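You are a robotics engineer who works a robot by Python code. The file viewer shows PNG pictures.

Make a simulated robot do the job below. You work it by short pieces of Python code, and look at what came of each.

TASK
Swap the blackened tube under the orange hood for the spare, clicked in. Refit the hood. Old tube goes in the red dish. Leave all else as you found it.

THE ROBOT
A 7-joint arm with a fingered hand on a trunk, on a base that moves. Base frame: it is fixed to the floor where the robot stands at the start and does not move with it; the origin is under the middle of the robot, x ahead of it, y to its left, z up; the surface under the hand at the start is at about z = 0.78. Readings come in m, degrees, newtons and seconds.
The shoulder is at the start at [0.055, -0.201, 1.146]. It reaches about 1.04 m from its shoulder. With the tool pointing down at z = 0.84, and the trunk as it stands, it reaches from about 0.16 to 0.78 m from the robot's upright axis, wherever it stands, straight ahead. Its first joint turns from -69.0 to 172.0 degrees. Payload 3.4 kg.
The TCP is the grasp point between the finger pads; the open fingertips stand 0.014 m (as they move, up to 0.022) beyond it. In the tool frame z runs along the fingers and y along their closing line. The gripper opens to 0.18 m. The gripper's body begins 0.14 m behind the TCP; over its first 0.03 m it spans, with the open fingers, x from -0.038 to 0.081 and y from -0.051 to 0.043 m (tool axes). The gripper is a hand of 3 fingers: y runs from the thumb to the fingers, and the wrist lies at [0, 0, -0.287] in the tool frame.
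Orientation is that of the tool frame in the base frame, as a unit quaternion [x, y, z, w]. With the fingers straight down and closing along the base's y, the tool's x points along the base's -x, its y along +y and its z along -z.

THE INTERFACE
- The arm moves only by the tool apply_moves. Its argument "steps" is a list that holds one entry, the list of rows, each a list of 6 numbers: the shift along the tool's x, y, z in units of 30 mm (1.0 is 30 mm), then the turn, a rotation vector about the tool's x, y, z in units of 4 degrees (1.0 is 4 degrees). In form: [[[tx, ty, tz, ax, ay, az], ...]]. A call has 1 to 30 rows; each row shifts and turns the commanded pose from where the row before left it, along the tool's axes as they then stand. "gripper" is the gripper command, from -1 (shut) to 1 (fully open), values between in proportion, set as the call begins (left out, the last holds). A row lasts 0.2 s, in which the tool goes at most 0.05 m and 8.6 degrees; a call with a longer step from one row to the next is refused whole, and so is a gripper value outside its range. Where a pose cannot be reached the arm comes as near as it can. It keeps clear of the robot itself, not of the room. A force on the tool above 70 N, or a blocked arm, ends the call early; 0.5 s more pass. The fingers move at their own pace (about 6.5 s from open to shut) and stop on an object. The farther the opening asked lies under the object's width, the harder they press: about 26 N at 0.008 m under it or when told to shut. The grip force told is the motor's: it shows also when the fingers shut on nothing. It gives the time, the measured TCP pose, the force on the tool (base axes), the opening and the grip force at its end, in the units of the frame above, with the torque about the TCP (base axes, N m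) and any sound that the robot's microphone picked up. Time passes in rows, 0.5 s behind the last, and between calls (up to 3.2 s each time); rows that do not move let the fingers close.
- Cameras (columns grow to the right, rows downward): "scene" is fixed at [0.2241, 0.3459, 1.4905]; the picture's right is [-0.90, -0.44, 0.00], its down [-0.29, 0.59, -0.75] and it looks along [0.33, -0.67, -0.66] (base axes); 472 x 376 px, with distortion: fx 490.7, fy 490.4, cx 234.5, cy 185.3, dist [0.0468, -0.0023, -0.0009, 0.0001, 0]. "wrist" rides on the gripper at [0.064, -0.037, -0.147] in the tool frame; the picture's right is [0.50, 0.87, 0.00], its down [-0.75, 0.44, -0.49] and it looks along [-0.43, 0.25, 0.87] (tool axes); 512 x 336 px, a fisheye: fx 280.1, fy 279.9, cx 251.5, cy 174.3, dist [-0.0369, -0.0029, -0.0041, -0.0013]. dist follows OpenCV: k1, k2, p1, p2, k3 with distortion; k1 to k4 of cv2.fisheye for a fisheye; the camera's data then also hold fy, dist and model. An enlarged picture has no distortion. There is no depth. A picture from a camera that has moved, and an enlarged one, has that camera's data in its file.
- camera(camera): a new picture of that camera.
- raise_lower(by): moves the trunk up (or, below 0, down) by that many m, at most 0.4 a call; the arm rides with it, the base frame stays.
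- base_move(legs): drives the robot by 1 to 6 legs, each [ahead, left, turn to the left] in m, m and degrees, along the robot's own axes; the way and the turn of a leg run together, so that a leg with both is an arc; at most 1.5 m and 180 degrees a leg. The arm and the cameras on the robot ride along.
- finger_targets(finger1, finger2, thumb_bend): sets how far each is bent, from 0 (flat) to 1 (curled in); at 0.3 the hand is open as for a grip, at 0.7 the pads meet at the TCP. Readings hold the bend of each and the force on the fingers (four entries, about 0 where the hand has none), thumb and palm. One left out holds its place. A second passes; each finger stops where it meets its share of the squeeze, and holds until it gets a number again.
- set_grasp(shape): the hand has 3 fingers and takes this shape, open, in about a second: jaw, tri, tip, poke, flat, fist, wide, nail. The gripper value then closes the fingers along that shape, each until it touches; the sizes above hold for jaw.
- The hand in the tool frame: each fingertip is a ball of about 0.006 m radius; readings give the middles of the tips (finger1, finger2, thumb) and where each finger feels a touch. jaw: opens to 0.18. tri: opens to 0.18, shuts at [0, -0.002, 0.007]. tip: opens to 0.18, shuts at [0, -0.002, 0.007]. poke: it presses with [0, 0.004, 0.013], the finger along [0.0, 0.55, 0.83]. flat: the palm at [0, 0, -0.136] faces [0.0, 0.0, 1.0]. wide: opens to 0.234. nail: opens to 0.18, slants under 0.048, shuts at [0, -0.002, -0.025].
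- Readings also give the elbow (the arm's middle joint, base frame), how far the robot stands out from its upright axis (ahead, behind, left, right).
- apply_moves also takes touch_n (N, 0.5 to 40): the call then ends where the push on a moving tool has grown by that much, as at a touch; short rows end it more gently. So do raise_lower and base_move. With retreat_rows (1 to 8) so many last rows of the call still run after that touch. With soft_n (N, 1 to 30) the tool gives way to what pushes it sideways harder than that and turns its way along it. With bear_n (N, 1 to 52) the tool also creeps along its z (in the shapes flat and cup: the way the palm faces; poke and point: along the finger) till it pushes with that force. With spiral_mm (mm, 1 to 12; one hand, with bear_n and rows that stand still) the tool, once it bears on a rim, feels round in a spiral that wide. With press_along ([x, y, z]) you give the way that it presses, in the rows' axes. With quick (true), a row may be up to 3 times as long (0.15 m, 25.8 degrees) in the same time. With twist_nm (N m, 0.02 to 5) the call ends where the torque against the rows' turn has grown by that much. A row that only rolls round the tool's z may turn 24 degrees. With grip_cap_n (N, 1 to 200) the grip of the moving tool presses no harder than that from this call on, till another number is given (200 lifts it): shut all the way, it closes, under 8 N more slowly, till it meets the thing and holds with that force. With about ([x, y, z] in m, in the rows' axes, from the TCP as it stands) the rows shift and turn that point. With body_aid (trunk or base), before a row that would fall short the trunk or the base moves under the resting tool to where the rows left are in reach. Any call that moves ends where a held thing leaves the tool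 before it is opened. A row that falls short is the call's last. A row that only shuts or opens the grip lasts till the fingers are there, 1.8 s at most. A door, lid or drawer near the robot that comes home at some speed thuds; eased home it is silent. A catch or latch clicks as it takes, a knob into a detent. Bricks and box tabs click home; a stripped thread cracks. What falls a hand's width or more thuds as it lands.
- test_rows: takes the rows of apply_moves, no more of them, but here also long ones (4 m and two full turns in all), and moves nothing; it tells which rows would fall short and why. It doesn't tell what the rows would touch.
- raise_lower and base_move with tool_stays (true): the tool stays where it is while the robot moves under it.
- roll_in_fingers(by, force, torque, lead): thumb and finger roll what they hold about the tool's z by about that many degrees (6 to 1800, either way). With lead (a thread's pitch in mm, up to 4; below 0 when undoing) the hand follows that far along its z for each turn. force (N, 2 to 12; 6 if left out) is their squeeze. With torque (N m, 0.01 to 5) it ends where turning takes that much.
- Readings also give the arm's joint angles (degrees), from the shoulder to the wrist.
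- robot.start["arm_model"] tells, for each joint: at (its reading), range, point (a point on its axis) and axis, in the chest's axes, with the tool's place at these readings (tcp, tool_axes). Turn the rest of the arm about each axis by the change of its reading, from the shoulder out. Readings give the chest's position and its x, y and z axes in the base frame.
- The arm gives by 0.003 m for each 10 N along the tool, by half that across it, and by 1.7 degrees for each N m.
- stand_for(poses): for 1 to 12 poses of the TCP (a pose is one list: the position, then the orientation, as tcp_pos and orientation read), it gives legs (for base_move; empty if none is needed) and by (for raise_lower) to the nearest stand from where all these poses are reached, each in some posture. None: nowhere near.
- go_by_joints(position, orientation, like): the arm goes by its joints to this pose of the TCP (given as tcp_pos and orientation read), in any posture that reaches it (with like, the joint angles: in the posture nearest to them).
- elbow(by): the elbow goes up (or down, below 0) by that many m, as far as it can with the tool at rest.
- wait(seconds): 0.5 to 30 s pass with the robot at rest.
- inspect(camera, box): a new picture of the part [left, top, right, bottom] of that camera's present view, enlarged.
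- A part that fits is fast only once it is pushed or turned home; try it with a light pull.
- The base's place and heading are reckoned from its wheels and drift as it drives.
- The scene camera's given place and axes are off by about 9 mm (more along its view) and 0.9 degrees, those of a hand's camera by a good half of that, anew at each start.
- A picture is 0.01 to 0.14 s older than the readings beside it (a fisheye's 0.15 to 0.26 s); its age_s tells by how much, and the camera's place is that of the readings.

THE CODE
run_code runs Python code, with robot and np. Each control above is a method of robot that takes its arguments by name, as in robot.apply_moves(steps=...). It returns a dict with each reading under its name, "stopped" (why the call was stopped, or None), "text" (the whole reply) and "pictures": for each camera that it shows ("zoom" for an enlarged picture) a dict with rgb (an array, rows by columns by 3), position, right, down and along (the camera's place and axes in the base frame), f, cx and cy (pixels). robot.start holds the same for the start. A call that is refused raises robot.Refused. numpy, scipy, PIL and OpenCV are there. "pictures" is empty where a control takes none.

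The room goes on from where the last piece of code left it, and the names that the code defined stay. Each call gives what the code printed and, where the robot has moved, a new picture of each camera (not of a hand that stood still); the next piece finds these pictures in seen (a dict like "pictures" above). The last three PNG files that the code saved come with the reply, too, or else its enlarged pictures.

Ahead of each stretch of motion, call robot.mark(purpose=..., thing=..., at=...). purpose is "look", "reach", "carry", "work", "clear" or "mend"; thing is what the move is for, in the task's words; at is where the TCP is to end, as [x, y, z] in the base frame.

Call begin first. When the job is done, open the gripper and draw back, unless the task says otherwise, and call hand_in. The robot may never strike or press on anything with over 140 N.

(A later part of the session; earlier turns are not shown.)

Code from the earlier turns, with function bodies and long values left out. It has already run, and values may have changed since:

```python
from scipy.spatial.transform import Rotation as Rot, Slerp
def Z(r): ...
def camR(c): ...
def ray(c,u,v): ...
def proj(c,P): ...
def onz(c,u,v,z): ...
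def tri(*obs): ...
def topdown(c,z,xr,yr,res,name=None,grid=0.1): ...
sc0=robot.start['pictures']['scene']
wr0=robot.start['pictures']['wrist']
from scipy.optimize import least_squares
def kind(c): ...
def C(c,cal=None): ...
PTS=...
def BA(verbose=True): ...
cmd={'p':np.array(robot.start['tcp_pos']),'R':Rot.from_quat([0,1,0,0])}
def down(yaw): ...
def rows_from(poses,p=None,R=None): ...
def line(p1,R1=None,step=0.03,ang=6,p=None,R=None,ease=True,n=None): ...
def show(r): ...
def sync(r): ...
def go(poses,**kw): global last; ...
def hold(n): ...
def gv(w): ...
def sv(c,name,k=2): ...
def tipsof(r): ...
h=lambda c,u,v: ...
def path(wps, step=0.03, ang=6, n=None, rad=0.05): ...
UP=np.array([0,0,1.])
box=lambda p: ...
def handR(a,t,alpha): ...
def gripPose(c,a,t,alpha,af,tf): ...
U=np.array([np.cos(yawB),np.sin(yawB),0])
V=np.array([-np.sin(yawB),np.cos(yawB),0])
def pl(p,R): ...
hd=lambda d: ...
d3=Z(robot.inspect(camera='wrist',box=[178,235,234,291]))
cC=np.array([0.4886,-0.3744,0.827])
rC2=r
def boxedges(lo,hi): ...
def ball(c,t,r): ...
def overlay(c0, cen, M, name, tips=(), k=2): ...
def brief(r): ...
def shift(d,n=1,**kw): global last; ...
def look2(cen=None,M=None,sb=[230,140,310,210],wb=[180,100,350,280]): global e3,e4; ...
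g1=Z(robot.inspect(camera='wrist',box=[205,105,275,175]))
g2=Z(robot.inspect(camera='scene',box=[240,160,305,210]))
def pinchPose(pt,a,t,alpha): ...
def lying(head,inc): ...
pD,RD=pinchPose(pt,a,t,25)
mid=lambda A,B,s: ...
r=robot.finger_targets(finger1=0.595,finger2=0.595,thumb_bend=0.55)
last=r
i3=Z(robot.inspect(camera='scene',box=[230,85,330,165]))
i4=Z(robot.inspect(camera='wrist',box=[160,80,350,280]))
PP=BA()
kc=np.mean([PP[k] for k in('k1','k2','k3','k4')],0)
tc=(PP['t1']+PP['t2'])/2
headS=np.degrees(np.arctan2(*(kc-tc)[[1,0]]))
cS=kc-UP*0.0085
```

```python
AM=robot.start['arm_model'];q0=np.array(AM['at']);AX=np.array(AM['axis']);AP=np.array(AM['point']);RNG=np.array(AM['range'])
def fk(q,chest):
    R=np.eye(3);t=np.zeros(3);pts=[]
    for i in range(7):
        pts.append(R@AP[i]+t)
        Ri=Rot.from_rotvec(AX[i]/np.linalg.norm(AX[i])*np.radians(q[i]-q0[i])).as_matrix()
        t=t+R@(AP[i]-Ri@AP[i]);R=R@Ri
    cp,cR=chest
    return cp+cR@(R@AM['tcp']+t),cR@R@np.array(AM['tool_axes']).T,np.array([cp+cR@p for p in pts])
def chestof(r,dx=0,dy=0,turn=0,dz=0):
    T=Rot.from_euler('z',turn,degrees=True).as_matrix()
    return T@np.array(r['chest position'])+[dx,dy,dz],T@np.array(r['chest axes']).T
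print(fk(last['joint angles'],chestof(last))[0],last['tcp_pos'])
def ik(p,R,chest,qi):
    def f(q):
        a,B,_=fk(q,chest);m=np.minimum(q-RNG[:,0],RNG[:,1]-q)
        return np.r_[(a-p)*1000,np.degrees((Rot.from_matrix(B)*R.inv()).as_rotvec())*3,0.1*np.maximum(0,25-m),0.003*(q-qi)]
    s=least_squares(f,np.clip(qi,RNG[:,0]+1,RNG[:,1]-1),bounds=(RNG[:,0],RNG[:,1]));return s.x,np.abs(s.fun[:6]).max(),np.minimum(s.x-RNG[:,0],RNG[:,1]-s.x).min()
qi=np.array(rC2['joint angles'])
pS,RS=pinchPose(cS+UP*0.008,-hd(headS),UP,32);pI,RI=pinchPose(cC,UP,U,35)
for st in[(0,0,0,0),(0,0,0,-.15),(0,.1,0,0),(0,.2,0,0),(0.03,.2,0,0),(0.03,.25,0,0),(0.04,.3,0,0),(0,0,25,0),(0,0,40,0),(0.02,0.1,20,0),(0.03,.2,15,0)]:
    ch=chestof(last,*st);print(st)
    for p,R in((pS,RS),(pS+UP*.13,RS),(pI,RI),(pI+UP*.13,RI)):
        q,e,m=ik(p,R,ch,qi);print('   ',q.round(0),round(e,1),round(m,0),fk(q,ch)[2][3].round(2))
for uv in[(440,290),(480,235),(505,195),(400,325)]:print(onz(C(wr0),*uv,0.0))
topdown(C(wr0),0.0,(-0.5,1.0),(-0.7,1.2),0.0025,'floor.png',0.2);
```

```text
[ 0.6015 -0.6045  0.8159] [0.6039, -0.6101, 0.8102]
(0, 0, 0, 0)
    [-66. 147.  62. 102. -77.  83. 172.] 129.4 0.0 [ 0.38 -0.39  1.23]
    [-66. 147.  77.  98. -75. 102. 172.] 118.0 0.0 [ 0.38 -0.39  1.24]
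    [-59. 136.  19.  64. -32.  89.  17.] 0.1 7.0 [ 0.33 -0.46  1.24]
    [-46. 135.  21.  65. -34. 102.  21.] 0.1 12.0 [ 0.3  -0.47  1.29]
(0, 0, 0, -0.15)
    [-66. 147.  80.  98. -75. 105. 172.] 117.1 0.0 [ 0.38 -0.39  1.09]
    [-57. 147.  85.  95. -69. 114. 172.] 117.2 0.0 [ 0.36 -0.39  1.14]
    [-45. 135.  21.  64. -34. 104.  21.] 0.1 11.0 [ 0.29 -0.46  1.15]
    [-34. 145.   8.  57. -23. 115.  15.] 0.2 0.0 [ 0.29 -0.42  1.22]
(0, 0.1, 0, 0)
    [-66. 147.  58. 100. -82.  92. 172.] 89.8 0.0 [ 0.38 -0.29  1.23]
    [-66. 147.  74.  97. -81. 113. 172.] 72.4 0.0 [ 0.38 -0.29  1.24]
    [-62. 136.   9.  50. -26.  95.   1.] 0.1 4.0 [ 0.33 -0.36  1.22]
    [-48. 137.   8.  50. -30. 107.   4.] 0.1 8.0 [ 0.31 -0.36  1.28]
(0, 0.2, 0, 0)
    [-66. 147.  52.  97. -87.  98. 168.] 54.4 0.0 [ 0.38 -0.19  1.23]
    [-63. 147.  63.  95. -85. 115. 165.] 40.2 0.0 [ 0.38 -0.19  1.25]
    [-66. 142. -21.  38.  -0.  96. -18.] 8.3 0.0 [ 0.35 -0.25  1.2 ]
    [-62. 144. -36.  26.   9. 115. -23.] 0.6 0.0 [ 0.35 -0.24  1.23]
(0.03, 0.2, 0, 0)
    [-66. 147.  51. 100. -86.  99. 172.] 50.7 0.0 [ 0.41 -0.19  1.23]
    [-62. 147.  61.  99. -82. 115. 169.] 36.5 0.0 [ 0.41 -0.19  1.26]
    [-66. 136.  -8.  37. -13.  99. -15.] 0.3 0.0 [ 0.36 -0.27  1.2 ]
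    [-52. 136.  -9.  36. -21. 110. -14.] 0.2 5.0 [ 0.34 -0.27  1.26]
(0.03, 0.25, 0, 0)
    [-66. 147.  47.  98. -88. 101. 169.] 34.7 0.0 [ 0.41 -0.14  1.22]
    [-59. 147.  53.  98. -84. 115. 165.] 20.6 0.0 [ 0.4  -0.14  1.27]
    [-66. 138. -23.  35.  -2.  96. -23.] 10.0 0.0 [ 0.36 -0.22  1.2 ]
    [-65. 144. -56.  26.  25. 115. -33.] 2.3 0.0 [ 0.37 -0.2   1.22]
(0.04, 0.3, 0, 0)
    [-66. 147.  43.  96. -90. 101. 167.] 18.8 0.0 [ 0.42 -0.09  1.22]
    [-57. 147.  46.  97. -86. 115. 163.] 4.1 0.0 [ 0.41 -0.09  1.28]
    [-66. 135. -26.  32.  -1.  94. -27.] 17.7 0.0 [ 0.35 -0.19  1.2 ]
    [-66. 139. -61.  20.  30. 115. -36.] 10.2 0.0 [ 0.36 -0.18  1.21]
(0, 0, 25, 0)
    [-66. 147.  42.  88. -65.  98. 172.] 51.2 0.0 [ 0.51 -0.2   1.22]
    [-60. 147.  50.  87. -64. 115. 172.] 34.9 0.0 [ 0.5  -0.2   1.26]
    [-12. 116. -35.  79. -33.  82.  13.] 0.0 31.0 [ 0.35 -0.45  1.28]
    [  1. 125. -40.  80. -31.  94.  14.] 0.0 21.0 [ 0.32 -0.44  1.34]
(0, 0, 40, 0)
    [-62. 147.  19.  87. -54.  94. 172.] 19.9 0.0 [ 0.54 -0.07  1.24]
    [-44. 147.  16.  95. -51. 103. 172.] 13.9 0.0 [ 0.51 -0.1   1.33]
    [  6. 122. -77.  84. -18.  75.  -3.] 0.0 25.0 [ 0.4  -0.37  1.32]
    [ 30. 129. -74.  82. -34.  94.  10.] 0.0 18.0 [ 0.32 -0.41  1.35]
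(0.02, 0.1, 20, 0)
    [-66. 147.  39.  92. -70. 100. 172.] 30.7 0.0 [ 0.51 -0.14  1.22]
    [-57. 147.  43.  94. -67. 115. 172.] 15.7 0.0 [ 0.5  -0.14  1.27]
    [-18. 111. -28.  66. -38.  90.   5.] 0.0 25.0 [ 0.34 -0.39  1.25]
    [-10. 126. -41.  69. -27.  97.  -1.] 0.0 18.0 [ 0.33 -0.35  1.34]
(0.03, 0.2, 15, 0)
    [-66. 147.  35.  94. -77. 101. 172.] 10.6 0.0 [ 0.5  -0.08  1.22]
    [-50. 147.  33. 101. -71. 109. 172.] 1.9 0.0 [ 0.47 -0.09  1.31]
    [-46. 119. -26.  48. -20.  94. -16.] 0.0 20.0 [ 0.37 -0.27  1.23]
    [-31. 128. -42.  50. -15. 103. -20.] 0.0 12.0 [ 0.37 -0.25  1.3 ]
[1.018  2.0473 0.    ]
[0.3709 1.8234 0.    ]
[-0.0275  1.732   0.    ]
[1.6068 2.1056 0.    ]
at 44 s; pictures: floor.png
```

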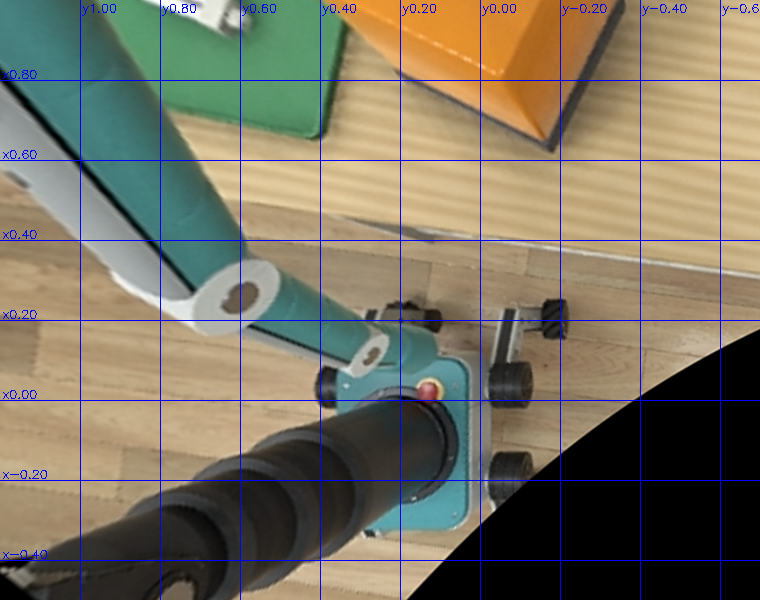

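```python
rng=np.random.default_rng(0)
AXn=AX/np.linalg.norm(AX,axis=1)[:,None];KX=[np.array([[0,-a[2],a[1]],[a[2],0,-a[0]],[-a[1],a[0],0]]) for a in AXn];KX2=[k@k for k in KX];TA_=np.array(AM['tool_axes']).T;TCP_=np.array(AM['tcp']);I3=np.eye(3)
def fk(q,chest):
    R=I3;t=np.zeros(3);pts=[];d=np.radians(np.array(q)-q0);s=np.sin(d);c=1-np.cos(d)
    for i in range(7):
        pts.append(R@AP[i]+t);Ri=I3+s[i]*KX[i]+c[i]*KX2[i];t=t+R@(AP[i]-Ri@AP[i]);R=R@Ri
    cp,cR=chest
    return cp+cR@(R@TCP_+t),cR@R@TA_,cp+np.array(pts)@cR.T
def ik(p,R,chest,qi):
    Rm=R.as_matrix()
    def f(q):
        a,B,_=fk(q,chest);m=np.minimum(q-RNG[:,0],RNG[:,1]-q)
        return np.r_[(a-p)*1000,(B-Rm).ravel()*150,0.1*np.maximum(0,25-m),0.003*(q-qi)]
    s=least_squares(f,np.clip(qi,RNG[:,0]+1,RNG[:,1]-1),bounds=(RNG[:,0],RNG[:,1]),max_nfev=80);return s.x,np.abs(s.fun[:12]).max(),np.minimum(s.x-RNG[:,0],RNG[:,1]-s.x).min()
def multi(p,R,ch,n=14):
    out=[]
    for _ in range(n):
        q,e,m=ik(p,R,ch,rng.uniform(RNG[:,0],RNG[:,1]))
        if e<1.5 and not any(np.abs(q-o[0]).max()<35 for o in out): out.append((q,e,m))
    return out
import time;t0=time.time()
for st in[(0,0,0,0),(0,0,0,-.2),(0.03,.2,0,0),(0.05,.35,0,0),(0.06,.45,0,0),(0,0,30,0),(0.03,.25,20,0)]:
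    ch=chestof(last,*st);print(st)
    for q,e,m in multi(pS,RS,ch): print('   ',q.round(0),round(e,1),round(m,0),fk(q,ch)[2][3].round(2),fk(q,ch)[2][5].round(2))
print(time.time()-t0)
```

```text
(0, 0, 0, 0)
    [ 100.  -13. -134.   52.  -70.  115.  166.] 0.1 0.0 [ 0.43 -0.1   1.14] [0.58 0.17 0.96]
(0, 0, 0, -0.2)
    [ 130.  -15. -131.   80.  138. -115.   -2.] 0.1 0.0 [ 0.37 -0.08  1.13] [0.58 0.17 0.96]
    [ 130.  -16. -147.   63.  -46.  115.  154.] 0.7 0.0 [ 0.38 -0.08  1.12] [0.58 0.17 0.96]
(0.03, 0.2, 0, 0)
    [ 108.   14. -137.   83.  -79.  106.  171.] 0.0 1.0 [ 0.46 -0.07  1.2 ] [0.58 0.17 0.96]
    [ 111.   13. -135.  105.  109. -103.   12.] 0.0 12.0 [ 0.46 -0.07  1.21] [0.58 0.17 0.96]
(0.05, 0.35, 0, 0)
    [ 26. -18.  12. 115.  90. 108.  56.] 0.0 5.0 [0.26 0.26 0.81] [0.58 0.17 0.96]
    [ 110.   37. -138.  115.   90. -108.    7.] 0.0 7.0 [ 0.42 -0.06  1.2 ] [0.58 0.17 0.96]
    [ 108.   37. -133.   93.  -98.  109.  165.] 0.0 6.0 [ 0.43 -0.06  1.18] [0.58 0.17 0.96]
(0.06, 0.45, 0, 0)
    [ 107.   53. -135.  116.   75. -112.   -4.] 0.0 3.0 [ 0.37 -0.05  1.17] [0.58 0.17 0.96]
    [116. -20. 139. 102. -18.  36. 122.] 0.0 3.0 [0.47 0.36 1.25] [0.58 0.17 0.96]
    [ 28. -11.  23. 116.  99. 102.  51.] 0.0 12.0 [0.28 0.31 0.8 ] [0.58 0.17 0.96]
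    [ 108.   50. -131.   94. -110.  110.  155.] 0.0 5.0 [ 0.38 -0.03  1.17] [0.58 0.17 0.96]
    [-59. 140.  24. 116.  85. -96.  -1.] 0.1 7.0 [0.4  0.01 1.24] [0.58 0.17 0.96]
    [  29.  -11.   20.   94.  -78. -101. -108.] 0.0 12.0 [0.29 0.31 0.81] [0.58 0.17 0.96]
(0, 0, 30, 0)
(0.03, 0.25, 20, 0)
    [ 27. -21.  25. 122.  82. 109.  57.] 0.0 2.0 [0.25 0.25 0.81] [0.58 0.17 0.96]
    [119. -20. 143. 110.  -9.  46. 128.] 0.0 3.0 [0.44 0.31 1.26] [0.58 0.17 0.96]
    [ 111.   52. -137.  122.   98. -110.   20.] 0.0 5.0 [ 0.49 -0.11  1.18] [0.58 0.17 0.96]
2.4426825046539307
at 44 s; pictures: none, as the robot has not moved
```

```python
def follow(ps,ch,q):
    worst=0;mm=999;qs=[]
    for p,R in ps:
        q,e,m=ik(p,R,ch,q);worst=max(worst,e);mm=min(mm,m);qs.append(q)
    return np.array(qs),worst,mm
res=[]
qn=np.array(last['joint angles'])
t0=time.time()
for el in(32,40,48):
  pS,RS=pinchPose(cS+UP*0.008,-hd(headS),UP,el);pI,RI=pinchPose(cC,UP,U,el+4)
  sync(last)
  ps=path([(cmd['p']+UP*0.16,RD),([0.52,-0.35,1.02],down(45)),(pS+UP*0.13,RS),(pS,RS)],n=14,rad=0.05)
  cmd['p'],cmd['R']=pS,RS
  ps2=path([(pS+UP*.16,RS),(pI+UP*.14,RI),(pI,RI)],n=10);sync(last)
  for dy in(0,.1,.2,.3):
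    for turn in(0,15,30,45):
      for dz in(0,0.1):
        ch=chestof(last,0.125*dy,dy,turn,dz)
        qs,w,m=follow(ps,ch,qn);qs2,w2,m2=follow(ps2,ch,qs[-1])
        res.append((el,dy,turn,dz,round(w,1),round(m),round(w2,1),round(m2),qs[-1].round(0),qs2[-1].round(0)))
print(time.time()-t0)
for x in sorted(res,key=lambda x:max(x[4],x[6])-min(x[5],x[7]))[:25]:print(x)
```

```text
49.47685217857361
(48, 0, 45, 0.1, np.float64(11.9), 0, np.float64(10.8), 0, array([-59., 147.,   1.,  97., -49.,  62., 172.]), array([-41., 101., -52.,  57.,  -3.,  91., -16.]))
(40, 0, 45, 0.1, np.float64(13.8), 0, np.float64(13.1), 0, array([-66., 147.,   8.,  89., -50.,  73., 172.]), array([ 28., 103., -98.,  65., -24.,  83.,  -2.]))
(48, 0.1, 30, 0.1, np.float64(14.1), 0, np.float64(12.2), 0, array([-62., 147.,  12.,  96., -62.,  68., 172.]), array([-66., 106., -16.,  45., -14.,  96., -14.]))
(48, 0.2, 15, 0, np.float64(14.3), 0, np.float64(13.6), 0, array([-51., 147.,  22., 104., -72.,  81., 172.]), array([-66., 122., -22.,  34., -10., 108., -22.]))
(40, 0.2, 15, 0, np.float64(15.0), 0, np.float64(3.3), 0, array([-59., 147.,  29.,  98., -74.,  92., 172.]), array([-66., 122., -24.,  33.,  -7., 106., -22.]))
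(48, 0.1, 15, 0, np.float64(15.1), 0, np.float64(12.4), 0, array([-66., 147.,  45.,  93., -74.,  96., 172.]), array([-66., 128., -18.,  42.,  -8., 108., -14.]))
(40, 0.1, 30, 0.1, np.float64(15.8), 0, np.float64(15.4), 0, array([-66., 147.,  17.,  92., -63.,  76., 172.]), array([-54., 102., -16.,  47., -24.,  93.,  -9.]))
(40, 0.1, 15, 0, np.float64(18.5), 0, np.float64(15.3), 0, array([-66., 147.,  45.,  93., -74.,  98., 172.]), array([-53., 125., -16.,  52., -17.,  98.,  -8.]))
(32, 0, 45, 0.1, np.float64(18.6), 0, np.float64(14.9), 0, array([-66., 147.,   8.,  88., -50.,  77., 172.]), array([  59.,  111., -111.,   73.,  -42.,   79.,    9.]))
(32, 0.2, 15, 0, np.float64(19.3), 0, np.float64(7.1), 0, array([-66., 147.,  35.,  93., -77., 101., 172.]), array([-50., 120., -25.,  45., -16.,  96., -17.]))
(48, 0, 30, 0, np.float64(20.4), 0, np.float64(17.8), 0, array([-57., 147.,  28.,  93., -59.,  86., 172.]), array([-43., 121., -39.,  65.,  -7.,  96.,  -9.]))
(32, 0.1, 30, 0.1, np.float64(20.7), 0, np.float64(16.9), 0, array([-66., 147.,  17.,  91., -63.,  79., 172.]), array([  9.,  98., -61.,  58., -42.,  86.,   1.]))
(48, 0, 30, 0.1, np.float64(22.4), 0, np.float64(22.2), 0, array([-66., 147.,  26.,  90., -61.,  75., 172.]), array([-66., 113., -14.,  55., -10.,  93.,  -6.]))
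(48, 0.1, 15, 0.1, np.float64(22.4), 0, np.float64(16.0), 0, array([-66., 147.,  34.,  95., -73.,  76., 172.]), array([-66., 126., -14.,  53., -10.,  89., -11.]))
(40, 0.2, 0, 0, np.float64(23.7), 0, np.float64(18.7), 0, array([-66., 147.,  52.,  99., -86.,  98., 171.]), array([-66., 141., -20.,  39.,  -4., 100., -19.]))
(48, 0.2, 0, 0, np.float64(17.2), 0, np.float64(24.3), 0, array([-66., 147.,  52.,  99., -85.,  96., 171.]), array([-66., 141., -19.,  40.,  -6., 102., -19.]))
(32, 0, 30, 0, np.float64(24.3), 0, np.float64(24.4), 0, array([-66., 147.,  36.,  85., -63., 100., 172.]), array([  5., 112., -51.,  79., -37.,  84.,  14.]))
(40, 0.2, 15, 0.1, np.float64(25.1), 0, np.float64(14.6), 0, array([-66., 147.,  25.,  95., -76.,  79., 172.]), array([-66., 119., -17.,  45., -12.,  88., -18.]))
(32, 0.2, 15, 0.1, np.float64(25.2), 0, np.float64(16.1), 0, array([-66., 147.,  26.,  95., -77.,  82., 172.]), array([-66., 119., -17.,  44., -10.,  86., -18.]))
(48, 0.2, 15, 0.1, np.float64(25.2), 0, np.float64(23.5), 0, array([-66., 147.,  25.,  95., -76.,  76., 172.]), array([-66., 120., -17.,  45., -13.,  90., -17.]))
(40, 0, 30, 0.1, np.float64(25.3), 0, np.float64(22.8), 0, array([-66., 147.,  26.,  89., -61.,  78., 172.]), array([-42., 100., -11.,  62., -36.,  89.,   9.]))
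(40, 0.2, 30, 0.1, np.float64(26.1), 0, np.float64(7.5), 0, array([-62., 147.,   2.,  98., -64.,  66., 172.]), array([-66., 100., -21.,  35., -12.,  94., -23.]))
(48, 0.2, 30, 0.1, np.float64(26.1), 0, np.float64(17.1), 0, array([-55., 147.,  -4., 105., -65.,  55., 172.]), array([-66., 101., -20.,  36., -15.,  96., -22.]))
(40, 0, 30, 0, np.float64(26.8), 0, np.float64(21.9), 0, array([-66., 147.,  36.,  85., -63.,  98., 172.]), array([-23., 118., -43.,  72., -18.,  88.,   0.]))
(32, 0.2, 30, 0.1, np.float64(29.5), 0, np.float64(8.9), 0, array([-66., 147.,   6.,  94., -65.,  74., 172.]), array([-42.,  96., -30.,  37., -26.,  92., -18.]))
at 44 s; pictures: none, as the robot has not moved
```

```python
sync(last)
for el in(60,70,80,90,100,110):
    pS,RS=pinchPose(cS+UP*0.003,-hd(headS),UP,el)
    ps=path([(cmd['p']+UP*0.16,RD),([0.53,-0.36,1.0],mid(RD,RS,0.55)),(pS+UP*0.17,RS),(pS,RS)],n=30,rad=0.05)
    print(el,robot.test_rows(steps=[rows_from(ps)])['text'].split('\n')[0])
    qs,w,m=follow(ps,chestof(last),qn);print('    ',qs[-6].round(0),qs[-1].round(0),round(w,1),round(m))
for head in(-70,-55,-40,-26):
    p,R=pinchPose(cS+UP*0.008,-hd(head),UP,32);q,e,m=ik(p,R,chestof(last),np.array([-30,130,20,110,-60,60,100.]));print(head,q.round(0),round(e,1),round(m),fk(q,chestof(last))[2][[3,5]])
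```

```text
60 would fall short: row 20, 21, 22, 23, 24, 25, 26, 27, 28, 29, 30 (row 20: joint 2, 6 at its end (1 is at the shoulder); short by 0.021 m and 4.0 degrees; another posture of the arm reaches the last pose; with body_aid the robot looks for a place from which the rows are in reach)
     [-66. 147.  75.  99. -75.  95. 172.] [-66. 147.  61. 102. -77.  78. 172.] 52.0 0
70 would fall short: row 21, 22, 23, 24, 25, 26, 27, 28, 29, 30 (row 21: joint 1, 2 at its end (1 is at the shoulder); short by 0.016 m and 3.0 degrees; another posture of the arm reaches the last pose; with body_aid the robot looks for a place from which the rows are in reach)
     [-66. 147.  75.  99. -75.  92. 172.] [-66. 147.  60. 102. -77.  74. 172.] 36.5 0
80 would fall short: row 23, 24, 25, 26, 27, 28, 29, 30 (row 23: joint 1, 2 at its end (1 is at the shoulder); short by 0.011 m and 2.0 degrees; another posture of the arm reaches the last pose; with body_aid the robot looks for a place from which the rows are in reach)
     [-66. 147.  75.  99. -75.  89. 172.] [-66. 147.  59. 102. -77.  70. 172.] 20.9 0
90 every row is in reach
     [-53. 147.  59. 105. -67.  71. 172.] [-66. 147.  58. 103. -77.  65. 172.] 6.9 0
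100 every row is in reach
     [-42. 145.  45. 112. -61.  54. 167.] [-55. 147.  42. 110. -73.  44. 172.] 1.4 0
110 every row is in reach
     [-38. 139.  37. 117. -59.  41. 161.] [-48. 147.  28. 115. -65.  24. 164.] 0.1 0
-70 [ -66.  147.   67.  122. -106.   88.  152.] 85.8 0 [[ 0.3829 -0.3873  1.2338]
 [ 0.3837 -0.057   1.0978]]
-55 [ -66.  147.   66.  128. -116.   87.  144.] 75.9 0 [[ 0.383  -0.3874  1.2334]
 [ 0.349  -0.065   1.0826]]
-40 [ -66.  147.   64.  134. -126.   86.  138.] 63.1 0 [[ 0.383  -0.3878  1.2323]
 [ 0.3198 -0.0779  1.0645]]
-26 [ -66.  147.   61.  138. -136.   84.  132.] 49.7 0 [[ 0.3831 -0.3885  1.2307]
 [ 0.2976 -0.0934  1.0455]]
at 44 s; pictures: scene, wrist
```

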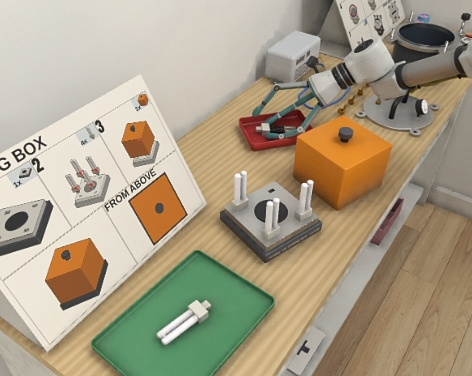

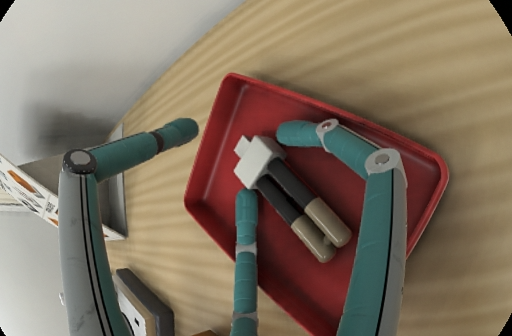

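```python
res=[];t0=time.time()
for el in(32,38,44):
  pS,RS=pinchPose(cS+UP*0.008,-hd(headS),UP,el);pI,RI=pinchPose(cC,UP,U,el+4)
  cmd['p'],cmd['R']=pS,RS
  ps2=path([(pS+UP*.04,RS),(pS+[0.02,-0.08,.17],mid(RS,RI,0.4)),(pI+UP*.14,RI),(pI,RI)],n=10,rad=0.02);sync(last)
  for dx,dy,turn in[(0,0,0),(0.05,0,0),(0.02,.1,0),(0.05,0.1,0),(0.02,.15,0),(0.06,.15,0),(0.03,.2,0),(0,0,10),(0,0,20),(0.03,0.15,-10),(0.05,0.2,-10)]:
      for dz in(-0.1,0,0.1):
        ch=chestof(last,dx,dy,turn,dz)
        q,e,m=ik(pS,RS,ch,np.array([105,0,-135,65,-72,110,165.]));qs2,w2,m2=follow(ps2,ch,q)
        res.append((el,dx,dy,turn,dz,round(float(e),1),round(m),round(float(w2),1),round(m2),q.round(0),qs2[-1].round(0)))
print(time.time()-t0)
for x in sorted(res,key=lambda x:max(x[5],x[7])-min(x[6],x[8]))[:22]:print(*x)
print()
for x in res:
    if x[1:4]==(0,0,0):print(*x)
```

```text
13.36087155342102
38 0 0 0 0.1 0.0 5 0.0 4 [  89.  -10. -129.   47.  -80.  109.  167.] [  90.   45. -125.   42.  -50.  101.   16.]
32 0.03 0.15 -10 0.1 0.0 6 0.2 3 [  90.   -5. -131.   59.  -88.  109.  166.] [  86.   33. -126.   14.  -55.  107.   -7.]
32 0.02 0.1 0 0.1 0.0 2 0.0 2 [  91.   -1. -133.   61.  -81.  107.  170.] [  92.   53. -124.   42.  -56.   99.    8.]
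32 0.02 0.15 0 0.1 0.0 2 0.0 2 [  93.    6. -133.   66.  -84.  106.  170.] [  88.   51. -124.   28.  -56.  103.   -2.]
32 0 0 10 0.1 0.0 1 0.0 1 [  89.   -2. -133.   50.  -76.  110.  171.] [  95.   66. -123.   61.  -57.   92.   23.]
44 0 0 0 0.1 0.0 1 0.1 1 [  93.   -6. -129.   56.  -77.  102.  171.] [  85.   38. -126.   28.  -46.  110.   10.]
32 0.03 0.2 0 0.1 0.1 1 0.5 1 [  93.   13. -133.   73.  -89.  105.  171.] [  82.   46. -126.    8.  -54.  108.  -15.]
32 0 0 0 0.1 0.0 0 0.0 1 [  84.  -14. -129.   37.  -85.  115.  162.] [  94.   50. -123.   53.  -54.   94.   21.]
32 0 0 10 0 0.0 0 0.0 2 [ 104.   -1. -139.   63.  -64.  110.  172.] [ 109.   70. -125.   67.  -59.  102.   29.]
38 0 0 0 0 0.0 3 0.0 0 [ 104.   -9. -134.   59.  -67.  109.  169.] [ 102.   49. -127.   51.  -50.  107.   22.]
32 0 0 0 -0.1 0.1 0 0.1 0 [ 115.  -13. -140.   60.  -58.  115.  163.] [ 117.   54. -128.   62.  -52.  109.   29.]
32 0 0 0 0 0.1 0 0.1 0 [ 100.  -13. -134.   52.  -70.  115.  166.] [ 106.   53. -125.   60.  -54.  101.   26.]
32 0.05 0 0 -0.1 0.1 1 0.1 0 [ 119.  -13. -140.   72.  -52.  110.  171.] [ 120.   62. -127.   74.  -55.  108.   34.]
32 0.05 0 0 0 0.1 0 0.1 0 [ 108.  -15. -144.   65.  -56.  105.  172.] [ 108.   61. -125.   73.  -58.   99.   31.]
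32 0.02 0.1 0 0 0.0 1 0.1 0 [ 106.   -0. -138.   72.  -70.  107.  171.] [ 105.   57. -126.   50.  -59.  106.   13.]
38 0.05 0 0 0 0.1 0 0.1 0 [ 113.  -14. -146.   72.  -52.   97.  172.] [ 105.   58. -126.   66.  -53.  103.   27.]
38 0.02 0.1 0 0.1 0.1 0 0.1 0 [  97.    1. -137.   67.  -76.   99.  172.] [  87.   46. -125.   28.  -53.  107.    1.]
38 0 0 10 0 0.1 0 0.0 0 [ 110.   -0. -144.   70.  -58.  100.  172.] [ 105.   66. -126.   60.  -54.  106.   24.]
44 0.05 0 0 0 0.1 0 0.1 0 [ 118.  -12. -147.   78.  -49.   89.  172.] [ 102.   54. -127.   58.  -49.  108.   23.]
32 0.05 0 0 0.1 0.2 0 0.1 0 [  92.  -15. -141.   52.  -67.  106.  172.] [  95.   58. -122.   67.  -58.   91.   27.]
32 0.02 0.15 0 0 0.0 2 0.2 0 [ 107.    6. -138.   77.  -74.  106.  170.] [ 102.   56. -126.   38.  -60.  109.    4.]
38 0 0 10 0.1 0.2 0 0.1 0 [  97.   -2. -143.   59.  -65.   98.  172.] [  91.   61. -124.   52.  -52.   98.   18.]

32 0 0 0 -0.1 0.1 0 0.1 0 [ 115.  -13. -140.   60.  -58.  115.  163.] [ 117.   54. -128.   62.  -52.  109.   29.]
32 0 0 0 0 0.1 0 0.1 0 [ 100.  -13. -134.   52.  -70.  115.  166.] [ 106.   53. -125.   60.  -54.  101.   26.]
32 0 0 0 0.1 0.0 0 0.0 1 [  84.  -14. -129.   37.  -85.  115.  162.] [  94.   50. -123.   53.  -54.   94.   21.]
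38 0 0 0 -0.1 0.0 5 7.4 0 [ 117.   -9. -136.   65.  -58.  110.  166.] [ 113.   50. -129.   54.  -49.  114.   25.]
38 0 0 0 0 0.0 3 0.0 0 [ 104.   -9. -134.   59.  -67.  109.  169.] [ 102.   49. -127.   51.  -50.  107.   22.]
38 0 0 0 0.1 0.0 5 0.0 4 [  89.  -10. -129.   47.  -80.  109.  167.] [  90.   45. -125.   42.  -50.  101.   16.]
44 0 0 0 -0.1 0.0 5 15.3 0 [ 121.   -6. -136.   71.  -56.  104.  167.] [ 116.   44. -147.   49.  -35.  115.   17.]
44 0 0 0 0 0.0 1 1.7 0 [ 108.   -6. -133.   66.  -65.  102.  171.] [  98.   45. -128.   42.  -47.  113.   17.]
44 0 0 0 0.1 0.0 1 0.1 1 [  93.   -6. -129.   56.  -77.  102.  171.] [  85.   38. -126.   28.  -46.  110.   10.]
at 44 s; pictures: none, as the robot has not moved
```

```python
ch=chestof(last)
for dz in(0,0.05,0.1):
 ch=chestof(last,dz=dz)
 for el in(32,36,40,44):
  pS,RS=pinchPose(cS+UP*0.008,-hd(headS),UP,el);pI,RI=pinchPose(cC,UP,U,el+4)
  for qi_,qj_ in(([105,0,-135,65,-72,110,165.],[102,49,-127,51,-50,107,22.]),([111,0,-135,85,109,-103,12.],[102,49,-127,70,130,-107,-150.])):
    o=[]
    for p,R,qq in((pS,RS,qi_),(pS+UP*.06,RS,qi_),(pI,RI,qj_),(pI+UP*.04,RI,qj_)):
        q,e,m=ik(p,R,ch,np.array(qq));o.append((q.round(0),round(float(e),1),round(m)))
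    print(dz,el,*o[0],o[1][1:],*o[2],o[3][1:])
```

```text
0 32 [ 100.  -13. -134.   52.  -70.  115.  166.] 0.1 0 (0.1, 0) [ 106.   53. -125.   60.  -54.  101.   26.] 0.0 14 (0.0, 11)
0 32 [ 104.  -13. -129.   74.  120. -111.    8.] 0.1 4 (0.1, 3) [ 113.   52. -124.   79.  130.  -97. -135.] 0.0 18 (0.0, 15)
0 36 [ 103.  -10. -134.   57.  -68.  111.  168.] 0.0 4 (0.0, 4) [ 103.   50. -126.   54.  -51.  105.   23.] 0.0 10 (0.0, 7)
0 36 [ 106.  -11. -128.   78.  120. -107.    9.] 0.0 8 (0.0, 7) [ 111.   49. -125.   73.  134. -100. -138.] 0.0 15 (0.0, 12)
0 40 [ 105.   -8. -133.   61.  -66.  106.  169.] 0.0 3 (0.0, 4) [ 101.   48. -127.   48.  -49.  109.   20.] 0.0 6 (0.0, 3)
0 40 [ 108.   -8. -127.   83.  119. -103.   11.] 0.0 12 (0.0, 11) [ 108.   46. -126.   66.  137. -103. -142.] 0.0 12 (0.0, 9)
0 44 [ 108.   -6. -133.   66.  -65.  102.  171.] 0.0 1 (0.0, 3) [  98.   45. -128.   41.  -47.  113.   17.] 0.0 2 (0.1, 0)
0 44 [ 110.   -5. -126.   87.  119. -100.   12.] 0.0 15 (0.0, 14) [ 106.   43. -126.   59.  140. -108. -145.] 0.0 7 (0.0, 5)
0.05 32 [  92.  -13. -132.   45.  -77.  115.  165.] 0.1 0 (0.1, 0) [ 100.   52. -124.   57.  -54.   97.   24.] 0.0 18 (0.0, 15)
0.05 32 [  96.  -13. -129.   69.  114. -111.    8.] 0.1 4 (0.1, 4) [ 107.   51. -123.   77.  128.  -93. -137.] 0.0 22 (0.0, 19)
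0.05 36 [  95.  -11. -131.   51.  -74.  111.  168.] 0.0 4 (0.0, 4) [  98.   49. -125.   51.  -52.  101.   21.] 0.0 14 (0.0, 11)
0.05 36 [  99.  -11. -128.   74.  114. -107.   10.] 0.1 8 (0.0, 8) [ 105.   48. -124.   70.  132.  -96. -141.] 0.0 19 (0.0, 16)
0.05 40 [  98.   -8. -131.   57.  -72.  106.  170.] 0.0 2 (0.0, 3) [  95.   46. -126.   44.  -49.  106.   17.] 0.0 9 (0.0, 7)
0.05 40 [ 101.   -8. -127.   79.  114. -103.   11.] 0.0 12 (0.0, 12) [ 102.   44. -125.   63.  136. -100. -144.] 0.0 15 (0.0, 12)
0.05 44 [ 100.   -6. -131.   62.  -71.  102.  171.] 0.0 1 (0.0, 2) [  92.   42. -127.   36.  -47.  111.   14.] 0.0 4 (0.0, 2)
0.05 44 [ 103.   -5. -126.   84.  113.  -99.   13.] 0.0 16 (0.0, 15) [  99.   40. -125.   55.  139. -105. -148.] 0.0 10 (0.0, 8)
0.1 32 [  84.  -14. -129.   37.  -85.  115.  162.] 0.0 0 (0.1, 0) [  94.   50. -123.   53.  -54.   94.   21.] 0.0 21 (0.0, 18)
0.1 32 [  88.  -14. -129.   62.  108. -111.    7.] 0.1 4 (0.1, 4) [ 100.   49. -122.   73.  127.  -90. -140.] 0.0 25 (0.0, 23)
0.1 36 [  88.  -12. -129.   44.  -82.  111.  166.] 0.0 4 (0.0, 4) [  91.   46. -124.   46.  -51.   99.   18.] 0.0 16 (0.0, 14)
0.1 36 [  91.  -12. -128.   68.  108. -107.    9.] 0.1 8 (0.1, 8) [  99.   45. -123.   66.  131.  -93. -144.] 0.0 22 (0.0, 19)
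0.1 40 [  91.   -9. -129.   50.  -79.  106.  169.] 0.0 3 (0.0, 2) [  89.   43. -125.   38.  -48.  104.   14.] 0.0 11 (0.0, 10)
0.1 40 [  94.   -9. -127.   74.  108. -103.   11.] 0.0 12 (0.0, 12) [  96.   41. -124.   57.  135.  -98. -148.] 0.0 17 (0.0, 15)
0.1 44 [  93.   -6. -129.   56.  -77.  102.  171.] 0.0 1 (0.0, 1) [  85.   38. -126.   28.  -46.  110.   10.] 0.1 5 (0.0, 4)
0.1 44 [  96.   -6. -126.   79.  108.  -99.   13.] 0.0 16 (0.0, 15) [  93.   37. -123.   48.  137. -104. -151.] 0.0 11 (0.0, 10)
at 44 s; pictures: none, as the robot has not moved
```

```python
S0=C(sc0)
pbl=onz(S0,50,351,0.78);pbr=onz(S0,206,207,0.78);eB=(pbl-pbr)/np.linalg.norm(pbl-pbr)
o,d=ray(S0,141,74);ptr=o+d*((pbr-o)@eB)/(d@eB);print(pbl,pbr,ptr)
obst={'poster':np.array([pbr+(pbl-pbr)*a+(ptr-pbr)*b for a in np.linspace(0,1,25) for b in np.linspace(0,1,20)]),
 'tubes':np.array([PP[k]-UP*z for k in('Ain','Aout','Bin','Bout','Din','Dout') for z in np.linspace(0,.08,9)]),
 'hood':np.array([np.array([.3864,-.509,0])+U*a+V*b+UP*z for a in np.linspace(-.07,.07,8) for b in np.linspace(-.07,.07,8) for z in(.80,.85,.894)]+[[.3864,-.509,.918]]),
 'wall':np.array([[0.785+0.13*(y+0.5),y,z] for y in np.linspace(-1,.5,50) for z in np.linspace(.8,1.5,25)])}
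HS=[([0,-.04,.007],.008),([.027,.016,.007],.008),([-.027,.016,.007],.008),([.054,.031,-.072],.011),([-.054,.031,-.072],.011),([0,-.066,-.072],.011),([0,0,-.16],.045),([.07,-.04,-.16],.03),([0,0,-.22],.04),([0,0,-.287],.06)]
def clear(p,Rm,pts=None):
    B=[(p+Rm@np.array(c),r) for c,r in HS]
    if pts is not None: B+=[(pts[3]+(pts[5]-pts[3])*s,.06) for s in np.linspace(0,1,6)]
    return {k:round(float(min(np.linalg.norm(v-c,axis=1).min()-r for c,r in B)),3) for k,v in obst.items()}
ch=chestof(last);EL=36
pS,RS=pinchPose(cS+UP*0.008,-hd(headS),UP,EL)
qS,_,_=ik(pS+UP*0.13,RS,ch,np.array([107,-10,-128,80,120,-105,10.]))
sync(last);pL=cmd['p']+[-0.03,0.03,0.2]
qL,_,_=ik(pL,RD,ch,np.array([-30,80,30,72,-45,55,-70.]));print(qL,qS)
for s in np.linspace(0,1,13):
    p,Rm,pts=fk(qL+(qS-qL)*s,ch);print(round(s,2),p.round(2),Rm[:,2].round(2),pts[3].round(2),clear(p,Rm,pts))
```

```text
[0.6626 0.1017 0.78  ] [ 0.606  -0.3028  0.78  ] [ 0.7506 -0.323   1.0458]
[-28.7409  78.5436  47.6293  78.0842 -60.256   64.7525 -54.874 ] [ 123.2622  -11.1762 -128.1299   83.0304  132.0148 -109.6234    4.1368]
0.0 [ 0.57 -0.58  1.01] [ 0.71  0.37 -0.6 ] [ 0.04 -0.58  1.09] {'poster': 0.271, 'tubes': 0.262, 'hood': 0.13, 'wall': 0.167}
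0.08 [ 0.61 -0.58  1.04] [ 0.87  0.41 -0.27] [ 0.04 -0.57  1.04] {'poster': 0.257, 'tubes': 0.279, 'hood': 0.155, 'wall': 0.13}
0.17 [ 0.66 -0.6   1.04] [0.95 0.3  0.  ] [ 0.06 -0.55  0.98] {'poster': 0.254, 'tubes': 0.287, 'hood': 0.098, 'wall': 0.087}
0.25 [ 0.72 -0.6   1.01] [0.98 0.15 0.13] [ 0.1  -0.52  0.93] {'poster': 0.244, 'tubes': 0.219, 'hood': 0.018, 'wall': 0.032}
0.33 [ 0.79 -0.54  0.96] [0.99 0.07 0.08] [ 0.15 -0.49  0.9 ] {'poster': 0.186, 'tubes': 0.137, 'hood': -0.037, 'wall': 0.015}
0.42 [ 0.87 -0.41  0.9 ] [ 0.99  0.15 -0.07] [ 0.22 -0.44  0.89] {'poster': 0.077, 'tubes': 0.054, 'hood': -0.047, 'wall': -0.001}
0.5 [ 0.9  -0.22  0.87] [ 0.9   0.35 -0.26] [ 0.29 -0.4   0.91] {'poster': -0.024, 'tubes': -0.012, 'hood': -0.02, 'wall': 0.009}
0.58 [ 0.87 -0.02  0.85] [ 0.68  0.56 -0.47] [ 0.35 -0.35  0.95] {'poster': -0.032, 'tubes': -0.006, 'hood': 0.025, 'wall': 0.002}
0.67 [0.78 0.13 0.84] [ 0.37  0.62 -0.69] [ 0.4 -0.3  1. ] {'poster': -0.025, 'tubes': 0.044, 'hood': 0.107, 'wall': 0.041}
0.75 [0.67 0.18 0.81] [ 0.07  0.44 -0.9 ] [ 0.43 -0.25  1.07] {'poster': 0.033, 'tubes': 0.111, 'hood': 0.198, 'wall': 0.141}
0.83 [0.57 0.14 0.8 ] [-0.13  0.04 -0.99] [ 0.44 -0.2   1.15] {'poster': 0.073, 'tubes': 0.193, 'hood': 0.287, 'wall': 0.195}
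0.92 [0.52 0.04 0.84] [-0.21 -0.41 -0.89] [ 0.43 -0.15  1.22] {'poster': 0.099, 'tubes': 0.257, 'hood': 0.372, 'wall': 0.227}
1.0 [ 0.49 -0.06  0.94] [-0.3  -0.75 -0.59] [ 0.4  -0.1   1.29] {'poster': 0.144, 'tubes': 0.175, 'hood': 0.353, 'wall': 0.234}
at 44 s; pictures: none, as the robot has not moved
```

```python
from scipy.optimize import minimize
from scipy.spatial import cKDTree
tree=cKDTree(np.vstack(list(obst.values())));HC=np.array([c for c,r in HS],float);HR=np.array([r for c,r in HS])
def clr(p,Rm,pts):
    Cn=np.vstack([p+HC@Rm.T,pts[3]+np.outer(np.linspace(0,1,6),pts[5]-pts[3])]);rr=np.r_[HR,[.06]*6]
    return min((tree.query(Cn)[0]-rr).min(),(Cn[:,2]-rr-0.80).min()),np.linalg.norm(Cn[:10,:2],axis=1).min()
def seg(qa,qb,n=11):
    F=[fk(qa+(qb-qa)*s,ch) for s in np.linspace(0,1,n)];P=np.array([f[0] for f in F])
    L=np.linalg.norm(np.diff(P,axis=0),axis=1).sum();d=P[-1]-P[0];s=np.clip((P-P[0])@d/(d@d),0,1)
    dev=np.linalg.norm(P-P[0]-np.outer(s,d),axis=1).max();sink=min(P[0,2],P[-1,2])-P[:,2].min()
    c=np.array([clr(*f) for f in F[1:]]);return L,dev,sink,c[:,0].min(),c[:,1].min()
sync(last);pL=cmd['p']+[-0.02,0.02,0.15]
qL,_,_=ik(pL,RD,ch,np.array([-30,80,35,72,-50,58,-65.]))
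qS,_,_=ik(pS+UP*0.11,RS,ch,np.array([107,-10,-128,80,120,-105,10.]))
def cost(v):
    c=0
    for a,b in((qL,v),(v,qS)):
        L,dev,sink,cl,rb=seg(a,b);c+=L+0.002*np.linalg.norm(b-a)+20*max(0,dev-.11)+30*max(0,sink-.01)+20*max(0,.10-cl)+10*max(0,.33-rb)
    return c+0.02*np.maximum(0,12-np.minimum(v-RNG[:,0],RNG[:,1]-v)).sum()
best=[];t0=time.time()
for v0 in([100,75,-110,100,0,40,-50],[100,70,-100,110,90,-20,-60],[90,80,-90,110,-40,60,0],[110,60,-110,110,120,-60,-100],[110,50,-110,110,60,-20,0]):
    s=minimize(cost,np.array(v0,float),method='Powell',options={'maxfev':1500,'xtol':.5,'ftol':1e-3});best.append((s.fun,s.x));print(round(s.fun,2),s.x.round(0),np.round(seg(qL,s.x),3),np.round(seg(s.x,qS),3))
qV=min(best,key=lambda b:b[0])[1];print(qL,qS,time.time()-t0)
for a,b in((qL,qV),(qV,qS)):
  for s in np.linspace(0,1,7):
    p,Rm,pts=fk(a+(b-a)*s,ch);print(round(s,2),p.round(2),Rm[:,2].round(2),pts[3].round(2),clear(p,Rm,pts))
```

```text
8.36 [ 120.   84. -110.  100.    0.   28.  -44.] [0.43  0.054 0.    0.097 0.666] [0.867 0.289 0.029 0.001 0.466]
3.89 [138.  98. -94. 132.  97. -15. -75.] [0.731 0.127 0.    0.109 0.569] [0.693 0.152 0.01  0.082 0.466]
9.58 [123.  75. -96.  86. -41.  52. -36.] [0.475 0.066 0.    0.093 0.643] [1.102 0.343 0.02  0.001 0.466]
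8.2 [ 110.   73. -112.   93.  119.  -62.  -94.] [0.733 0.232 0.    0.007 0.677] [0.388 0.05  0.001 0.005 0.466]
5.71 [ 122.   56. -110.  110.   44.  -71.   -4.] [0.551 0.103 0.    0.005 0.615] [0.519 0.095 0.003 0.003 0.466]
[-29.6067  79.2758  39.5005  75.5216 -54.0754  58.701  -62.2354] [ 120.7394  -11.0419 -128.1041   82.827   130.3186 -109.0154    5.2894] 4.621230125427246
0.0 [ 0.58 -0.59  0.96] [ 0.71  0.37 -0.6 ] [ 0.04 -0.58  1.09] {'poster': 0.27, 'tubes': 0.257, 'hood': 0.09, 'wall': 0.156}
0.17 [ 0.65 -0.47  1.16] [ 0.8   0.58 -0.16] [ 0.08 -0.58  1.1 ] {'poster': 0.187, 'tubes': 0.285, 'hood': 0.208, 'wall': 0.111}
0.33 [ 0.64 -0.41  1.34] [0.75 0.63 0.21] [ 0.1  -0.59  1.13] {'poster': 0.293, 'tubes': 0.355, 'hood': 0.237, 'wall': 0.124}
0.5 [ 0.61 -0.39  1.45] [0.71 0.56 0.42] [ 0.09 -0.59  1.15] {'poster': 0.371, 'tubes': 0.378, 'hood': 0.267, 'wall': 0.154}
0.67 [ 0.59 -0.39  1.5 ] [0.74 0.47 0.48] [ 0.07 -0.59  1.16] {'poster': 0.407, 'tubes': 0.397, 'hood': 0.289, 'wall': 0.181}
0.83 [ 0.57 -0.38  1.48] [0.79 0.45 0.41] [ 0.05 -0.59  1.15] {'poster': 0.402, 'tubes': 0.398, 'hood': 0.294, 'wall': 0.194}
1.0 [ 0.55 -0.31  1.41] [0.78 0.57 0.27] [ 0.04 -0.59  1.13] {'poster': 0.369, 'tubes': 0.376, 'hood': 0.279, 'wall': 0.222}
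0.0 [ 0.55 -0.31  1.41] [0.78 0.57 0.27] [ 0.04 -0.59  1.13] {'poster': 0.369, 'tubes': 0.376, 'hood': 0.279, 'wall': 0.222}
0.17 [ 0.64 -0.21  1.28] [ 0.73  0.66 -0.19] [ 0.14 -0.58  1.2 ] {'poster': 0.236, 'tubes': 0.307, 'hood': 0.288, 'wall': 0.144}
0.33 [ 0.66 -0.14  1.14] [ 0.5   0.59 -0.63] [ 0.23 -0.53  1.26] {'poster': 0.109, 'tubes': 0.25, 'hood': 0.309, 'wall': 0.139}
0.5 [ 0.64 -0.09  1.02] [ 0.2   0.35 -0.92] [ 0.31 -0.45  1.3 ] {'poster': 0.087, 'tubes': 0.209, 'hood': 0.331, 'wall': 0.154}
0.67 [ 0.59 -0.08  0.94] [-0.09 -0.02 -1.  ] [ 0.38 -0.34  1.31] {'poster': 0.085, 'tubes': 0.175, 'hood': 0.354, 'wall': 0.167}
0.83 [ 0.53 -0.08  0.91] [-0.26 -0.42 -0.87] [ 0.41 -0.22  1.3 ] {'poster': 0.099, 'tubes': 0.154, 'hood': 0.339, 'wall': 0.184}
1.0 [ 0.49 -0.06  0.92] [-0.3  -0.75 -0.59] [ 0.4  -0.1   1.28] {'poster': 0.134, 'tubes': 0.169, 'hood': 0.349, 'wall': 0.234}
at 44 s; pictures: none, as the robot has not moved
```

```python
def cem(cost,m,sd,it=25,N=60,K=10):
    m=np.array(m,float);sd=np.array(sd,float);b=(1e9,m)
    for _ in range(it):
        X=m+sd*rng.standard_normal((N,len(m)));X[0]=b[1];c=np.array([cost(x) for x in X]);i=np.argsort(c)[:K]
        if c[i[0]]<b[0]: b=(c[i[0]],X[i[0]])
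        sd=0.6*sd+0.4*np.sqrt(((X[i]-m)**2).mean(0));m=X[i].mean(0)
    return b
out={};t0=time.time()
for nm,qs_,v0 in(('same',[105,0,-135,65,-72,110,165.],[130,90,-110,105,-60,70,30]),('flip',[107,-10,-128,80,120,-105,10.],[135,70,-105,125,70,-60,-40])):
    qS,e,m=ik(pS+UP*0.11,RS,ch,np.array(qs_));c,v=cem(cost,v0,[15,15,20,15,30,25,40],it=35);out[nm]=(qS,v)
    print(nm,qS.round(0),e,m,round(c,2),v.round(0),np.round(seg(qL,v),3),np.round(seg(v,qS),3))
    for a,b in((qL,v),(v,qS)):
      for s in np.linspace(0,1,6):
        p,Rm,pts=fk(a+(b-a)*s,ch);print(' ',round(s,2),p.round(2),Rm[:,2].round(2),pts[3].round(2),clear(p,Rm,pts))
print(time.time()-t0)
```

```text
same [ 117.  -10. -137.   64.  -58.  113.  165.] 0.05029580362931885 2.3874240997629954 1.58 [116.  78. -90.  86. -58.  95. 100.] [0.332 0.07  0.    0.1   0.576] [0.349 0.03  0.    0.093 0.466]
  0.0 [ 0.58 -0.59  0.96] [ 0.71  0.37 -0.6 ] [ 0.04 -0.58  1.09] {'poster': 0.27, 'tubes': 0.257, 'hood': 0.09, 'wall': 0.156}
  0.2 [ 0.59 -0.5   0.97] [ 0.6   0.53 -0.59] [ 0.08 -0.58  1.08] {'poster': 0.19, 'tubes': 0.183, 'hood': 0.116, 'wall': 0.147}
  0.4 [ 0.59 -0.43  0.99] [ 0.47  0.64 -0.61] [ 0.12 -0.58  1.08] {'poster': 0.138, 'tubes': 0.144, 'hood': 0.1, 'wall': 0.151}
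  0.6 [ 0.58 -0.37  1.03] [ 0.33  0.66 -0.67] [ 0.15 -0.58  1.1 ] {'poster': 0.119, 'tubes': 0.118, 'hood': 0.143, 'wall': 0.167}
  0.8 [ 0.55 -0.35  1.06] [ 0.21  0.61 -0.76] [ 0.16 -0.57  1.14] {'poster': 0.15, 'tubes': 0.14, 'hood': 0.195, 'wall': 0.206}
  1.0 [ 0.52 -0.35  1.09] [ 0.13  0.51 -0.85] [ 0.16 -0.57  1.18] {'poster': 0.2, 'tubes': 0.169, 'hood': 0.191, 'wall': 0.235}
  0.0 [ 0.52 -0.35  1.09] [ 0.13  0.51 -0.85] [ 0.16 -0.57  1.18] {'poster': 0.2, 'tubes': 0.169, 'hood': 0.191, 'wall': 0.235}
  0.2 [ 0.53 -0.26  1.04] [-0.14  0.37 -0.92] [ 0.26 -0.52  1.21] {'poster': 0.162, 'tubes': 0.107, 'hood': 0.215, 'wall': 0.167}
  0.4 [ 0.53 -0.19  0.99] [-0.34  0.12 -0.93] [ 0.34 -0.44  1.24] {'poster': 0.131, 'tubes': 0.094, 'hood': 0.25, 'wall': 0.131}
  0.6 [ 0.52 -0.14  0.95] [-0.44 -0.19 -0.88] [ 0.4  -0.34  1.26] {'poster': 0.12, 'tubes': 0.107, 'hood': 0.283, 'wall': 0.135}
  0.8 [ 0.5  -0.09  0.93] [-0.42 -0.5  -0.76] [ 0.42 -0.23  1.26] {'poster': 0.121, 'tubes': 0.131, 'hood': 0.314, 'wall': 0.172}
  1.0 [ 0.49 -0.06  0.92] [-0.3  -0.75 -0.59] [ 0.41 -0.11  1.26] {'poster': 0.134, 'tubes': 0.169, 'hood': 0.349, 'wall': 0.234}
flip [ 121.  -11. -128.   83.  130. -109.    5.] 0.05024273366850962 5.984638870409228 4.01 [ 158.   78. -104.  130.   63.  -75.   44.] [0.744 0.142 0.    0.07  0.46 ] [0.663 0.125 0.    0.093 0.466]
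  0.0 [ 0.58 -0.59  0.96] [ 0.71  0.37 -0.6 ] [ 0.04 -0.58  1.09] {'poster': 0.27, 'tubes': 0.257, 'hood': 0.09, 'wall': 0.156}
  0.2 [ 0.69 -0.51  1.2 ] [ 0.91  0.41 -0.01] [ 0.09 -0.58  1.08] {'poster': 0.218, 'tubes': 0.323, 'hood': 0.191, 'wall': 0.075}
  0.4 [ 0.69 -0.47  1.4 ] [0.89 0.27 0.37] [ 0.13 -0.58  1.1 ] {'poster': 0.312, 'tubes': 0.323, 'hood': 0.203, 'wall': 0.071}
  0.6 [ 0.68 -0.44  1.49] [0.91 0.11 0.4 ] [ 0.16 -0.57  1.14] {'poster': 0.357, 'tubes': 0.347, 'hood': 0.226, 'wall': 0.086}
  0.8 [ 0.65 -0.4   1.49] [0.99 0.02 0.17] [ 0.15 -0.57  1.2 ] {'poster': 0.395, 'tubes': 0.387, 'hood': 0.275, 'wall': 0.126}
  1.0 [ 0.58 -0.38  1.41] [ 0.97 -0.12 -0.21] [ 0.12 -0.57  1.24] {'poster': 0.365, 'tubes': 0.432, 'hood': 0.328, 'wall': 0.202}
  0.0 [ 0.58 -0.38  1.41] [ 0.97 -0.12 -0.21] [ 0.12 -0.57  1.24] {'poster': 0.365, 'tubes': 0.432, 'hood': 0.328, 'wall': 0.202}
  0.2 [ 0.65 -0.31  1.29] [ 0.79 -0.15 -0.59] [ 0.19 -0.52  1.31] {'poster': 0.233, 'tubes': 0.36, 'hood': 0.373, 'wall': 0.132}
  0.4 [ 0.66 -0.25  1.16] [ 0.49 -0.28 -0.83] [ 0.27 -0.44  1.36] {'poster': 0.134, 'tubes': 0.258, 'hood': 0.35, 'wall': 0.121}
  0.6 [ 0.63 -0.19  1.06] [ 0.16 -0.45 -0.88] [ 0.35 -0.34  1.36] {'poster': 0.093, 'tubes': 0.18, 'hood': 0.322, 'wall': 0.141}
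  0.8 [ 0.57 -0.13  0.98] [-0.12 -0.61 -0.78] [ 0.39 -0.22  1.33] {'poster': 0.105, 'tubes': 0.158, 'hood': 0.326, 'wall': 0.187}
  1.0 [ 0.49 -0.06  0.92] [-0.3  -0.75 -0.59] [ 0.4  -0.1   1.28] {'poster': 0.134, 'tubes': 0.169, 'hood': 0.349, 'wall': 0.234}
16.113897800445557
at 44 s; pictures: none, as the robot has not moved
```

```python
qS,qV=out['same'];sync(last)
robot.mark(purpose='clear',thing='blackened tube',at=[float(x) for x in pL])
r=go(path([(cmd['p']+UP*0.04,RD),(pL,RD)],n=8,rad=0.02))
qa=np.array(r['joint angles']);ch=chestof(r)
s=seg(qa,qV,21);print(s)
if s[3]>0.07 and s[1]<0.12 and not r['stopped']:
    pV,RV,_=fk(qV,ch)
    robot.mark(purpose='reach',thing='spare tube',at=[float(x) for x in pS])
    r=robot.go_by_joints(position=[float(x) for x in pV],orientation=[float(x) for x in Rot.from_matrix(RV).as_quat()],like=[float(x) for x in qV]);last=r;sync(r);print(r['text'])
```

```text
{'stopped': None, 'clock': 46.9, 'tcp_pos': [0.582, -0.5883, 0.961], 'orientation': [0.767, -0.458, 0.231, -0.385], 'wrist_force': [0.4, -0.5, -1.1], 'ft_torque': [-0.04, -0.01, 0.0], 'grip_width': 0.0469, 'finger_force': 0.0, 'finger forces': [0.1, 0.1, 0.0, 0.0, 0.0, 0.1], 'fingertips': [[0.0268, 0.015, 0.0069], [-0.027, 0.0162, 0.0066], [-0.0001, -0.0401, 0.0078]], 'joint angles': [-30.8, 78.3, 42.1, 77.4, -55.7, 59.1, -60.9], 'elbow': [0.0415, -0.5859, 1.0847]}
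{"joints allow a turn about the tool's z of": [240.0, -110.0]}
err [-0.0019  0.0018  0.0008] [ 0.0876 -0.3697  0.266 ]
(np.float64(0.3279330326101067), np.float64(0.07243438200265005), np.float64(1.6533919123484786e-05), np.float64(0.09425247632057265), np.float64(0.5762015700787811))
clock: 52.9
tcp_pos: [0.516, -0.3489, 1.0889]
orientation: [-0.042, 0.961, 0.261, 0.081]
wrist_force: [-0.1, -0.6, -0.3]
ft_torque: [-0.01, -0.01, -0.03]
grip_width: 0.0469
finger_force: 0.0
shape: fingers
bend: [0.59, 0.59, 0.55]
finger forces: [0.0, 0.0, 0.0, 0.0, 0.1, 0.0]
fingertips: [[0.0268, 0.015, 0.0069], [-0.027, 0.0162, 0.0066], [-0.0001, -0.0401, 0.0078]]
joint angles: [111.9, 77.7, -83.9, 87.5, -59.4, 95.6, 102.0]
elbow: [0.1648, -0.5722, 1.18]
trunk travel left (down, up): [-0.255, 0.288]
robot x, y, heading: [-0.0004, -0.0003, -0.0]
stands out: [0.57, 0.256, 0.238, 0.649]
chest position: [0.0384, -0.0067, 1.1482]
chest axes: [[0.9928, 0.0007, -0.1199], [0.0, 1.0, 0.0062], [0.1199, -0.0061, 0.9928]]
at 53 s; pictures: scene, wrist
```

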